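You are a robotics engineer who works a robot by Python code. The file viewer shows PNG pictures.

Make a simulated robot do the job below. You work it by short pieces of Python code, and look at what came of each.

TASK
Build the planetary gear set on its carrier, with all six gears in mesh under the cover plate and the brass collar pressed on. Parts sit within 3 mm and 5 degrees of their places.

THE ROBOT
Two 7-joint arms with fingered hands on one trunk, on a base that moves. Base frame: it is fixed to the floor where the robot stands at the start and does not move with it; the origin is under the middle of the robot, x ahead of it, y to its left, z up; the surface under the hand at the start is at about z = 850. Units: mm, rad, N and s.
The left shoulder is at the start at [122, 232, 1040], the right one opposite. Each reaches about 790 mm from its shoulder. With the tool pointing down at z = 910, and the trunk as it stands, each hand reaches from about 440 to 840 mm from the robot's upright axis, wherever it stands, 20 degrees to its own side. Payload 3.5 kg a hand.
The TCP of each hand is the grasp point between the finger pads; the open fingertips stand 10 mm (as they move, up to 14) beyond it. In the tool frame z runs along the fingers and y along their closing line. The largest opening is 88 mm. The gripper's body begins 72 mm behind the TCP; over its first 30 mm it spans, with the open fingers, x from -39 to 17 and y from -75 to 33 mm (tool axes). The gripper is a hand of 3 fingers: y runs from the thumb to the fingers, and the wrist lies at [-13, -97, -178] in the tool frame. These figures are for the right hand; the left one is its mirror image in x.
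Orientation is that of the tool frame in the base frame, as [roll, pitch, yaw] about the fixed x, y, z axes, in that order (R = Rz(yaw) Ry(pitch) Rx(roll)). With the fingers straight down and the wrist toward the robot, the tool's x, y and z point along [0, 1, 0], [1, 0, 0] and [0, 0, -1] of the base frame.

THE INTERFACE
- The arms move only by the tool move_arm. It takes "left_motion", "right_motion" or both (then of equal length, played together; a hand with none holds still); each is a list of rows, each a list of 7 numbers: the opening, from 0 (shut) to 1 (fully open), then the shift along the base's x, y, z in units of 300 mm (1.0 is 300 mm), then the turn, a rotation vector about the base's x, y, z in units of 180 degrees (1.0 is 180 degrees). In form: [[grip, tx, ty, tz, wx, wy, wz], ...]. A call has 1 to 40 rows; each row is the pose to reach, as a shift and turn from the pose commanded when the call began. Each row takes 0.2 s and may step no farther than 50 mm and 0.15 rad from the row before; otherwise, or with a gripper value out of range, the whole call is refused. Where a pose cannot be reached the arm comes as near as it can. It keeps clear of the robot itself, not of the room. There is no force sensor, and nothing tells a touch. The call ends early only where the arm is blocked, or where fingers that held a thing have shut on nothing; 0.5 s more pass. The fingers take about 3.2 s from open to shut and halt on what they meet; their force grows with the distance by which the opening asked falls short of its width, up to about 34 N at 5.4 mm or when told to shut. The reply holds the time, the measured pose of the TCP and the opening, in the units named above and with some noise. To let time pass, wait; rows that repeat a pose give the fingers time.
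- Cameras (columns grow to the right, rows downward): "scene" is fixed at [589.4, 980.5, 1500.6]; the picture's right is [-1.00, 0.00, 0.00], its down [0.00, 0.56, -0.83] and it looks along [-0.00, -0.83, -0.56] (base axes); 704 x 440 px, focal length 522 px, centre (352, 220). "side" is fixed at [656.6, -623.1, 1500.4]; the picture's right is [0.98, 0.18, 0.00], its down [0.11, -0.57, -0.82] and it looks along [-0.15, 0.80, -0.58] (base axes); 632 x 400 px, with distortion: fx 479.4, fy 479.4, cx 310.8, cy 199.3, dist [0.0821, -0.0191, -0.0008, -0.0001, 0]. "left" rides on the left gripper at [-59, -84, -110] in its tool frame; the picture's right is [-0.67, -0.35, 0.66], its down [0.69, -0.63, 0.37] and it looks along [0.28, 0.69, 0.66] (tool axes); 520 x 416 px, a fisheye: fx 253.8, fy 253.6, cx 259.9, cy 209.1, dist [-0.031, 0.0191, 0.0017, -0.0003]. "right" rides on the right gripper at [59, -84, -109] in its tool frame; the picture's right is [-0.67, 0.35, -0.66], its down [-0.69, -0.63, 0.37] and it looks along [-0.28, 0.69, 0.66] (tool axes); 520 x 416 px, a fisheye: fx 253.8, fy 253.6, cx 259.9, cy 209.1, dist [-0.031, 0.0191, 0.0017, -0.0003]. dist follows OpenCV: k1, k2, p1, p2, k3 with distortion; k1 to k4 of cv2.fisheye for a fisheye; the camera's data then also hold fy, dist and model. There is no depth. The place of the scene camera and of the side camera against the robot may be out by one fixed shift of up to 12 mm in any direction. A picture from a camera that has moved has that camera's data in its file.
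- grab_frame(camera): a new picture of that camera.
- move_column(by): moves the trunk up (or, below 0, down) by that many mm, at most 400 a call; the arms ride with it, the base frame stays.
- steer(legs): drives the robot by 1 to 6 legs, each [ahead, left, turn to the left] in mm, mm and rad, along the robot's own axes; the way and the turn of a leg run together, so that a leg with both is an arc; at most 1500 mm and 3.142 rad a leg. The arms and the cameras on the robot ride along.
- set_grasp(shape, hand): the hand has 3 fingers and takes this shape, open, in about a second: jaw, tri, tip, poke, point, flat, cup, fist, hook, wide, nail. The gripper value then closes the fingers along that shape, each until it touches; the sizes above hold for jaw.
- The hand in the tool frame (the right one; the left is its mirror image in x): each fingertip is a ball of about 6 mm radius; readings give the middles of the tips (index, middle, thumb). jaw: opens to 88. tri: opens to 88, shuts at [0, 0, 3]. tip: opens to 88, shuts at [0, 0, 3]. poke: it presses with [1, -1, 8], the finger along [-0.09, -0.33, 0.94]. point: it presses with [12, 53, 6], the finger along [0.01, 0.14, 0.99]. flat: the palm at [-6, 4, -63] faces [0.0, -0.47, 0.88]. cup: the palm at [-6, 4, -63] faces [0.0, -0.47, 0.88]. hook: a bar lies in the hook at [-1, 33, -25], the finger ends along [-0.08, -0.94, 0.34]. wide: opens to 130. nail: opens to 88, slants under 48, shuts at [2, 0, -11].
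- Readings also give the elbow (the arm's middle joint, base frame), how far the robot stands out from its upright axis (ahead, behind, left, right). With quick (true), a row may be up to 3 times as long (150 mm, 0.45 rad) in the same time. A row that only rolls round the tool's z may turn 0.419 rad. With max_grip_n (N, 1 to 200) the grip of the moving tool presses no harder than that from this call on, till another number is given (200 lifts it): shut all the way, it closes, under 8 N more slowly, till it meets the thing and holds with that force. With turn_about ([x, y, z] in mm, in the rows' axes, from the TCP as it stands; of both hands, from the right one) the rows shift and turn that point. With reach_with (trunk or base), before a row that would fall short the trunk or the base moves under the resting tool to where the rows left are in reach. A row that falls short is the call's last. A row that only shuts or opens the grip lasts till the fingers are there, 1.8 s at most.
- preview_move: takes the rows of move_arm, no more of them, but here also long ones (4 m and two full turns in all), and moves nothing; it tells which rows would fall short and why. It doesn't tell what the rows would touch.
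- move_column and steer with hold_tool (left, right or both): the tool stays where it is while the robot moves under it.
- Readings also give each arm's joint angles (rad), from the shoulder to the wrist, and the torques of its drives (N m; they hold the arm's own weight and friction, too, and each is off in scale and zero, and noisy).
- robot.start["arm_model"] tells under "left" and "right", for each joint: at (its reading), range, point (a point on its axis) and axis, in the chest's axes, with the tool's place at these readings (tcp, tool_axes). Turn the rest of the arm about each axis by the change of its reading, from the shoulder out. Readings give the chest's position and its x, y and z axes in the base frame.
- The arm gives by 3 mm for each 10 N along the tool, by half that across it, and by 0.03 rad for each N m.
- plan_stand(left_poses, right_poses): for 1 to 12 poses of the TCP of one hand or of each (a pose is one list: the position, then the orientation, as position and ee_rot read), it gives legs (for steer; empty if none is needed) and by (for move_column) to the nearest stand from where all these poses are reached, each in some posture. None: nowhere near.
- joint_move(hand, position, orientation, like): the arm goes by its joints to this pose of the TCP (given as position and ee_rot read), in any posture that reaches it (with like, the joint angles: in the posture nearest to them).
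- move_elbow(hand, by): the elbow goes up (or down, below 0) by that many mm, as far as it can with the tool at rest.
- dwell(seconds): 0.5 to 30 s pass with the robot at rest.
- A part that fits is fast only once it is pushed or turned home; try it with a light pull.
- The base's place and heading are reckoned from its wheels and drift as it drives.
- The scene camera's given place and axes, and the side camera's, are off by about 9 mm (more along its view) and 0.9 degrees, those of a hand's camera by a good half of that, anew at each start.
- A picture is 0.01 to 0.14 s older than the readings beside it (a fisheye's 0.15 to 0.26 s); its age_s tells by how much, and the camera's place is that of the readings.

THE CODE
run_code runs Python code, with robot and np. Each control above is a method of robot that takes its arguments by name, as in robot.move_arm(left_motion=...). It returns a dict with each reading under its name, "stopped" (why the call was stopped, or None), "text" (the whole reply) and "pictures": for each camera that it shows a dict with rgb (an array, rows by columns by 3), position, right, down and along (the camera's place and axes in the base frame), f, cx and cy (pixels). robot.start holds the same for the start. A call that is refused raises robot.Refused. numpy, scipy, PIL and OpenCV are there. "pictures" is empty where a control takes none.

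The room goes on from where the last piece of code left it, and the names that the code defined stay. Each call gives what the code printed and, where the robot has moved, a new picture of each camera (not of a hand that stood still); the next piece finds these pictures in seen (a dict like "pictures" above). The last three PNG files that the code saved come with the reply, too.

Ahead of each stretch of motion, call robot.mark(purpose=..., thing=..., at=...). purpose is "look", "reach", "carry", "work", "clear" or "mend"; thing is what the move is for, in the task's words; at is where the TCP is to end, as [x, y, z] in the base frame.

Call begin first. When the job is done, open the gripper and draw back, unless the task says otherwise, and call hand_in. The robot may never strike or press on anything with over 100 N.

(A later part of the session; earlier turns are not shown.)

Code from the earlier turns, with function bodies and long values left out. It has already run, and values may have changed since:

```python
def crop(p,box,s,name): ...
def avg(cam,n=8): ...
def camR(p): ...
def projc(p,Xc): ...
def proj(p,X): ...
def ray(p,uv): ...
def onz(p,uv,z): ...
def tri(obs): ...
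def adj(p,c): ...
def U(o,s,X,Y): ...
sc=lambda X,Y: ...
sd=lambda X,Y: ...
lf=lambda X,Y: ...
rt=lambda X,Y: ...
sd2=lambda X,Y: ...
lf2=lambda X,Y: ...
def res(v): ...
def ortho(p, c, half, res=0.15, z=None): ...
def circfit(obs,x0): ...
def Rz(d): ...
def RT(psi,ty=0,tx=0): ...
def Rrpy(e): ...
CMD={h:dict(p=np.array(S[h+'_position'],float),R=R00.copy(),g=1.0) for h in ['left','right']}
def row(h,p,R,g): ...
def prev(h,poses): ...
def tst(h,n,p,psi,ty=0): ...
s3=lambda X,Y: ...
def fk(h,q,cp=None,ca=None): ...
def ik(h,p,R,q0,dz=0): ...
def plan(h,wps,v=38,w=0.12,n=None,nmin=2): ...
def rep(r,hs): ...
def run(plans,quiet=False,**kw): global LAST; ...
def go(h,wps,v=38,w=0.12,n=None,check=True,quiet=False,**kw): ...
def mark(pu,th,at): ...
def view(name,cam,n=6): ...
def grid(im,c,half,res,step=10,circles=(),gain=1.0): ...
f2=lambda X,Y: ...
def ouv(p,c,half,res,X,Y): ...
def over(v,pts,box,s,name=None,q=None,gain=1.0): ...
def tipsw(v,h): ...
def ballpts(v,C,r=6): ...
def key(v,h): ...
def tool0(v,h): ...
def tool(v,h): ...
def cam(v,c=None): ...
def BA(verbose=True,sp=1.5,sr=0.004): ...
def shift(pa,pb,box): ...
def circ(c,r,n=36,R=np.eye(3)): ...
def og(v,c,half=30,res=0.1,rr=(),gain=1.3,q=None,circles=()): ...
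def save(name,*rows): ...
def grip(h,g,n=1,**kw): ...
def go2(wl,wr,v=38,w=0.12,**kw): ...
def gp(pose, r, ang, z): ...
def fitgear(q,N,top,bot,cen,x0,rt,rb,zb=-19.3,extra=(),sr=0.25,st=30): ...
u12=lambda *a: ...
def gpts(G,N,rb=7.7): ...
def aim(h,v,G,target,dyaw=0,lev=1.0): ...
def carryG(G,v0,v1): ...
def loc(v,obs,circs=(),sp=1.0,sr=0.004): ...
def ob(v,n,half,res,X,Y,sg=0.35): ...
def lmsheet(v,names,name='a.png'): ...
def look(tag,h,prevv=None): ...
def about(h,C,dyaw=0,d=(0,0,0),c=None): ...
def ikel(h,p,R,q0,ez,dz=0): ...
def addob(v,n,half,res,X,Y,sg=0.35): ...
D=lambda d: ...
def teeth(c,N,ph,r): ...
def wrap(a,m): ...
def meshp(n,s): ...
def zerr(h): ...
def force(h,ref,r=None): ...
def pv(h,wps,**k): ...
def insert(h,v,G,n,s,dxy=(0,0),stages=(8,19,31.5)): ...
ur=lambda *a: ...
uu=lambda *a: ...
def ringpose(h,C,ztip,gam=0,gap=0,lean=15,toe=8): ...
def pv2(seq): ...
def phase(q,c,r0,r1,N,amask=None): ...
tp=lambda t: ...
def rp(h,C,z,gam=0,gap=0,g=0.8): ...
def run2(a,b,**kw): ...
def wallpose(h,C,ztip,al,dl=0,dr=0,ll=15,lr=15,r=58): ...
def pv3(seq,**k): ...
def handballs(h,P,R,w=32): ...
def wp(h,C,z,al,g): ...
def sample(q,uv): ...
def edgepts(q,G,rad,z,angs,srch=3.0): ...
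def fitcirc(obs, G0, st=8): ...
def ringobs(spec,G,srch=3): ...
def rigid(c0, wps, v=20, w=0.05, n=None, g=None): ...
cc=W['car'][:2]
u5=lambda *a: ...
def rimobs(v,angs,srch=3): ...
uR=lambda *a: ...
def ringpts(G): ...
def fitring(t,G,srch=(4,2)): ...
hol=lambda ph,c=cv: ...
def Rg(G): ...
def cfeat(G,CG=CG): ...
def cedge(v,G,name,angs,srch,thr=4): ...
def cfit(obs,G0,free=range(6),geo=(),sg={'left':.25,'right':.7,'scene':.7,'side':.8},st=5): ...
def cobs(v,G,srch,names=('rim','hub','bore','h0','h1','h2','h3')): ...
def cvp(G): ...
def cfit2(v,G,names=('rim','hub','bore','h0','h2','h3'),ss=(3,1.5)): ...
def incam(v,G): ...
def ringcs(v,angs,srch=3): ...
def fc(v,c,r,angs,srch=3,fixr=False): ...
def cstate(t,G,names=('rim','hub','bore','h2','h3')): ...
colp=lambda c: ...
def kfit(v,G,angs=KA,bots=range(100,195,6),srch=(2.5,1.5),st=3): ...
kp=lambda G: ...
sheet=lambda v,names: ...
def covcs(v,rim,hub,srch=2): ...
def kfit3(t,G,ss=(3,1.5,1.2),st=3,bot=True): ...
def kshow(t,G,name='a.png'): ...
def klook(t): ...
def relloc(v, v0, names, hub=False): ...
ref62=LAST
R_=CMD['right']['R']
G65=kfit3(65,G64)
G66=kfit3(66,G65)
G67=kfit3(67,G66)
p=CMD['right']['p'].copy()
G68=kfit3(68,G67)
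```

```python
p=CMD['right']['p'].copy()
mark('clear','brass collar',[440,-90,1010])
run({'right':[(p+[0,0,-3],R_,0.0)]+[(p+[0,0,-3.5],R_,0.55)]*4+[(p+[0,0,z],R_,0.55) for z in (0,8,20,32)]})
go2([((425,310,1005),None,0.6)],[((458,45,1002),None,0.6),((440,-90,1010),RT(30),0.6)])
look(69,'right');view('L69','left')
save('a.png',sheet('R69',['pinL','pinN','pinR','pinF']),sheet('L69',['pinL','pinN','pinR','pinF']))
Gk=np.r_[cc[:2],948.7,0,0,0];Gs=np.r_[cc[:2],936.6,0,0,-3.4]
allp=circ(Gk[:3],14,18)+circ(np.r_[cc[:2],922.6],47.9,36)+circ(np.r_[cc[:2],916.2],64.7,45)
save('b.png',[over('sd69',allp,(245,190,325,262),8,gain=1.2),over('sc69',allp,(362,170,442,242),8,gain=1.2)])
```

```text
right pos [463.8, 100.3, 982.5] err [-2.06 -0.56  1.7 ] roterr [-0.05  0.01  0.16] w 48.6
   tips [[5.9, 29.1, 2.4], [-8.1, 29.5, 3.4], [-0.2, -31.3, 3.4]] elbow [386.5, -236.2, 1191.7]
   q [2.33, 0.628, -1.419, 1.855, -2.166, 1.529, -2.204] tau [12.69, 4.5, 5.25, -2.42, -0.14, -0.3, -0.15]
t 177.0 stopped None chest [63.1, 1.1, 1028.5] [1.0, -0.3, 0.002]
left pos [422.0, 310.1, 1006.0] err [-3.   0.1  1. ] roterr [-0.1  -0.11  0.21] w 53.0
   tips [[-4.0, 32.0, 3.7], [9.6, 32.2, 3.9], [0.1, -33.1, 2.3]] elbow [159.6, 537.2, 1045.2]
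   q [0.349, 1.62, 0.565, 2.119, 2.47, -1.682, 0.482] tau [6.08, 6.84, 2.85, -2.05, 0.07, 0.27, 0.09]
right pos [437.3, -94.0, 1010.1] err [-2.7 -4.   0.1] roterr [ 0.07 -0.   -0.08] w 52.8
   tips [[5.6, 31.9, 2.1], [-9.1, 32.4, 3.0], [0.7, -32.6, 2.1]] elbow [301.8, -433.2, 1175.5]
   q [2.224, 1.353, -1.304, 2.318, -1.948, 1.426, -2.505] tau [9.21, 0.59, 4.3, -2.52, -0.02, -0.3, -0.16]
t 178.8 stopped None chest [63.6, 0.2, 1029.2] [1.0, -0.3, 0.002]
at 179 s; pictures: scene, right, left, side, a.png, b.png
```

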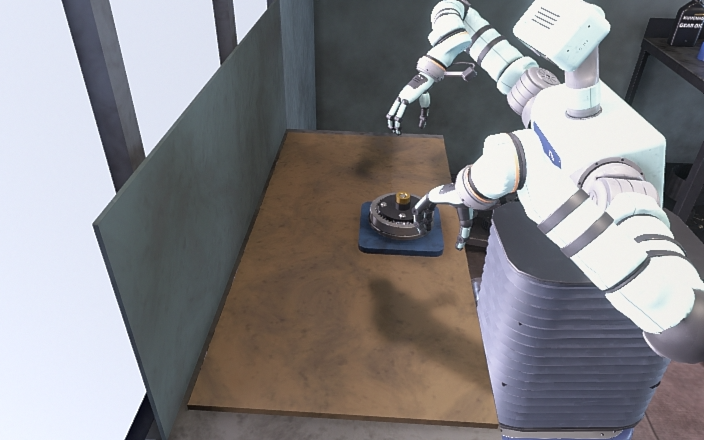

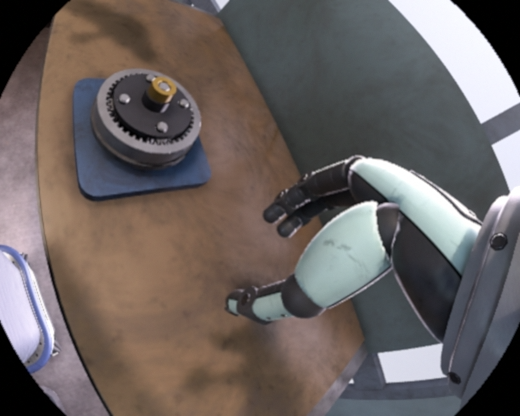

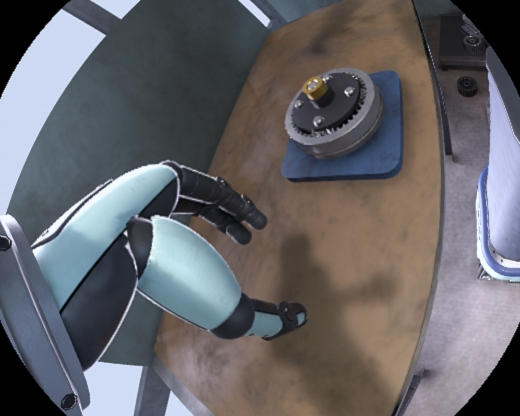

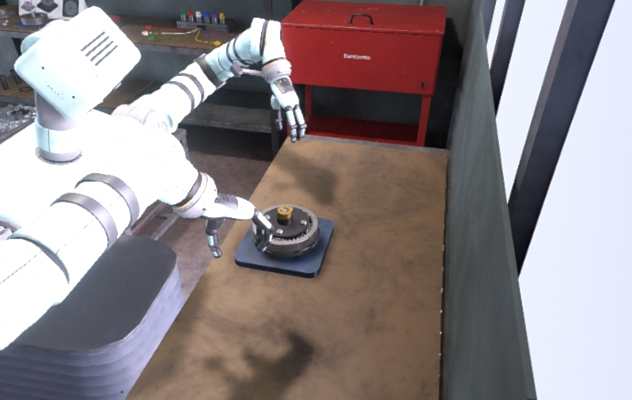

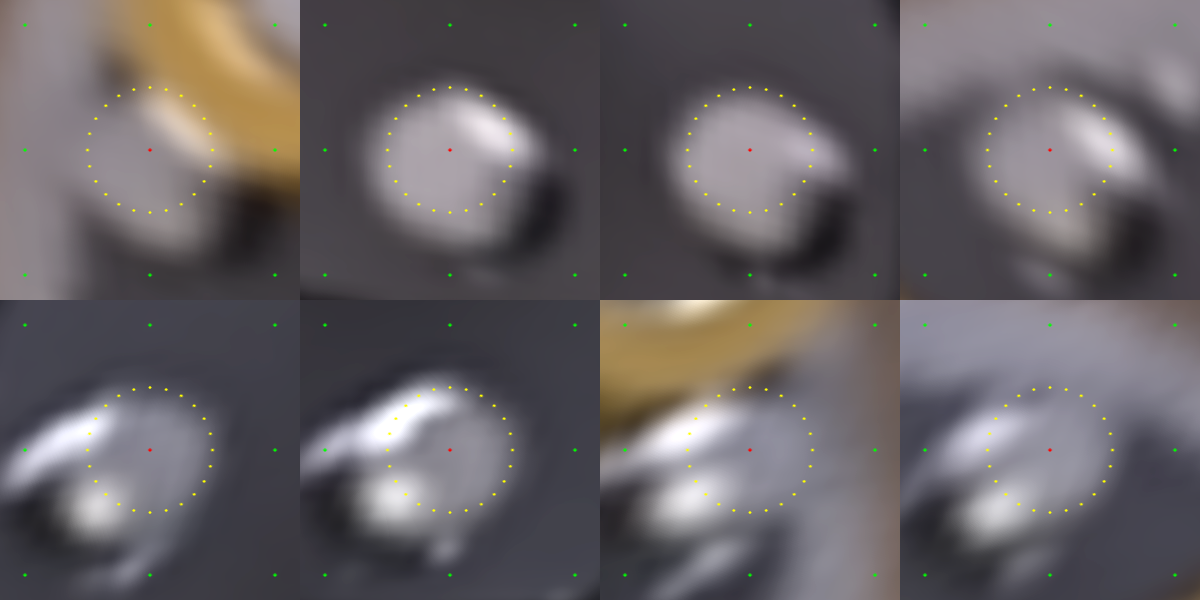

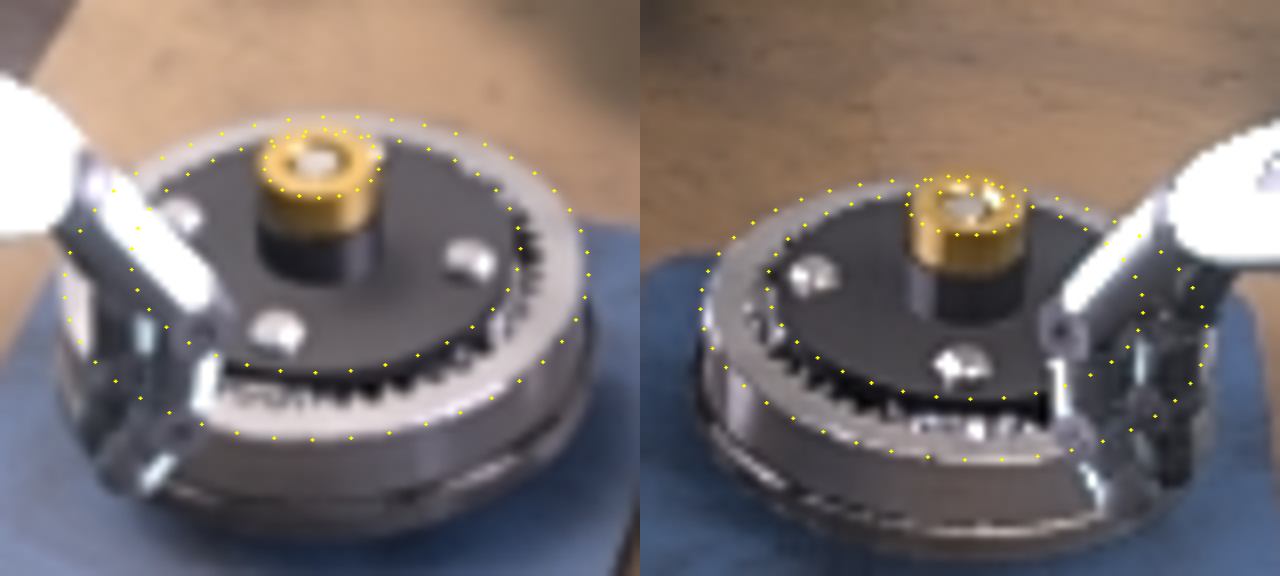

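```python
loc('R69',[ob('R69','pinN',12,.08,132,152),ob('R69','pinR',12,.08,134,150),ob('R69','pinF',12,.08,134,150)],sp=1.5)
loc('L69',[ob('L69','pinL',12,.08,148,152),ob('L69','pinN',12,.08,150,144),ob('L69','pinF',12,.08,150,150)],sp=1.5)
G=np.r_[cc[:2],916.2,0,0,0]
for s_ in (3,2): G=fitcirc(ringobs([('R69',64.6,0,range(0,360,6),.6),('L69',64.6,0,range(0,360,6),.6),('sd69',64.6,0,range(0,130,6),1),('sc69',64.6,0,range(240,360,6),1)],G,s_),G)
print('ring',G[:3]-np.r_[cc[:2],916.2],G[3:5])
G=np.r_[cc[:2],922.5,0,0,0]
for s_ in (2.5,1.5): G=fitcirc(ringobs([('R69',47.8,0,range(0,360,6),.6),('L69',47.8,0,range(0,360,6),.6)],G,s_),G)
print('cover',G[:3]-np.r_[cc[:2],922.2],G[3:5])
G=Gk.copy()
for s_ in (2.5,1.5): G=fitcirc(ringobs([(v,14.1,0,range(0,360,10),.6) for v in ('R69','L69','sd69','sc69')]+[('R69',13.9,-11.9,range(160,300,10),.6),('L69',13.9,-11.9,range(55,195,10),.6)],G,s_),G)
print('collar',G[:3]-np.r_[cc[:2],948.2],G[3:5])
save('a.png',[over('R69',[],(85,58,210,178),5,gain=1.3),over('L69',[],(272,52,397,172),5,gain=1.3)])
```

```text
loc R69 [ 0.32 -0.74 -0.42 -0.05 -0.02 -0.02] cost 0.2 sd [0.81 0.84 1.01]
loc L69 [-0.25  0.27  0.3   0.01 -0.01 -0.03] cost 0.4 sd [0.87 1.   1.02]
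circ [463.15  96.41 915.66  -0.04  -0.55] n 147 med 0.59 sd [0.13 0.18 0.11 0.15 0.16]
circ [463.22  96.59 915.49  -0.15  -0.66] n 147 med 0.57 sd [0.13 0.15 0.11 0.13 0.13]
ring [-1.44  0.32 -0.71] [-0.15 -0.66]
circ [463.61  96.15 921.79   0.15  -0.56] n 101 med 0.61 sd [0.18 0.16 0.16 0.2  0.19]
circ [463.59  96.16 921.7    0.01  -0.6 ] n 97 med 0.6 sd [0.17 0.16 0.15 0.2  0.2 ]
cover [-1.07 -0.1  -0.5 ] [ 0.01 -0.6 ]
circ [463.67  96.53 948.78  -0.02  -0.52] n 141 med 0.84 sd [0.12 0.16 0.12 0.59 0.64]
circ [463.54  96.38 948.9   -0.04  -0.28] n 128 med 0.69 sd [0.12 0.15 0.1  0.51 0.59]
collar [-1.11  0.11  0.7 ] [-0.04 -0.28]
at 179 s; pictures: a.png
```

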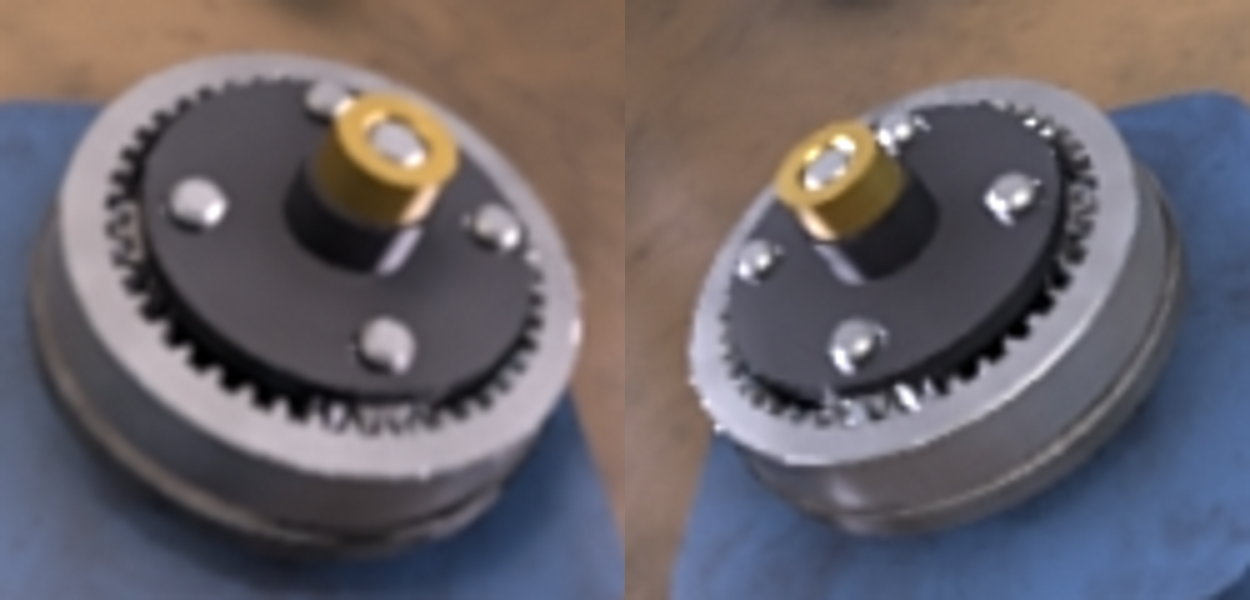

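Request:
hand_in()

```text
Handed in.
```

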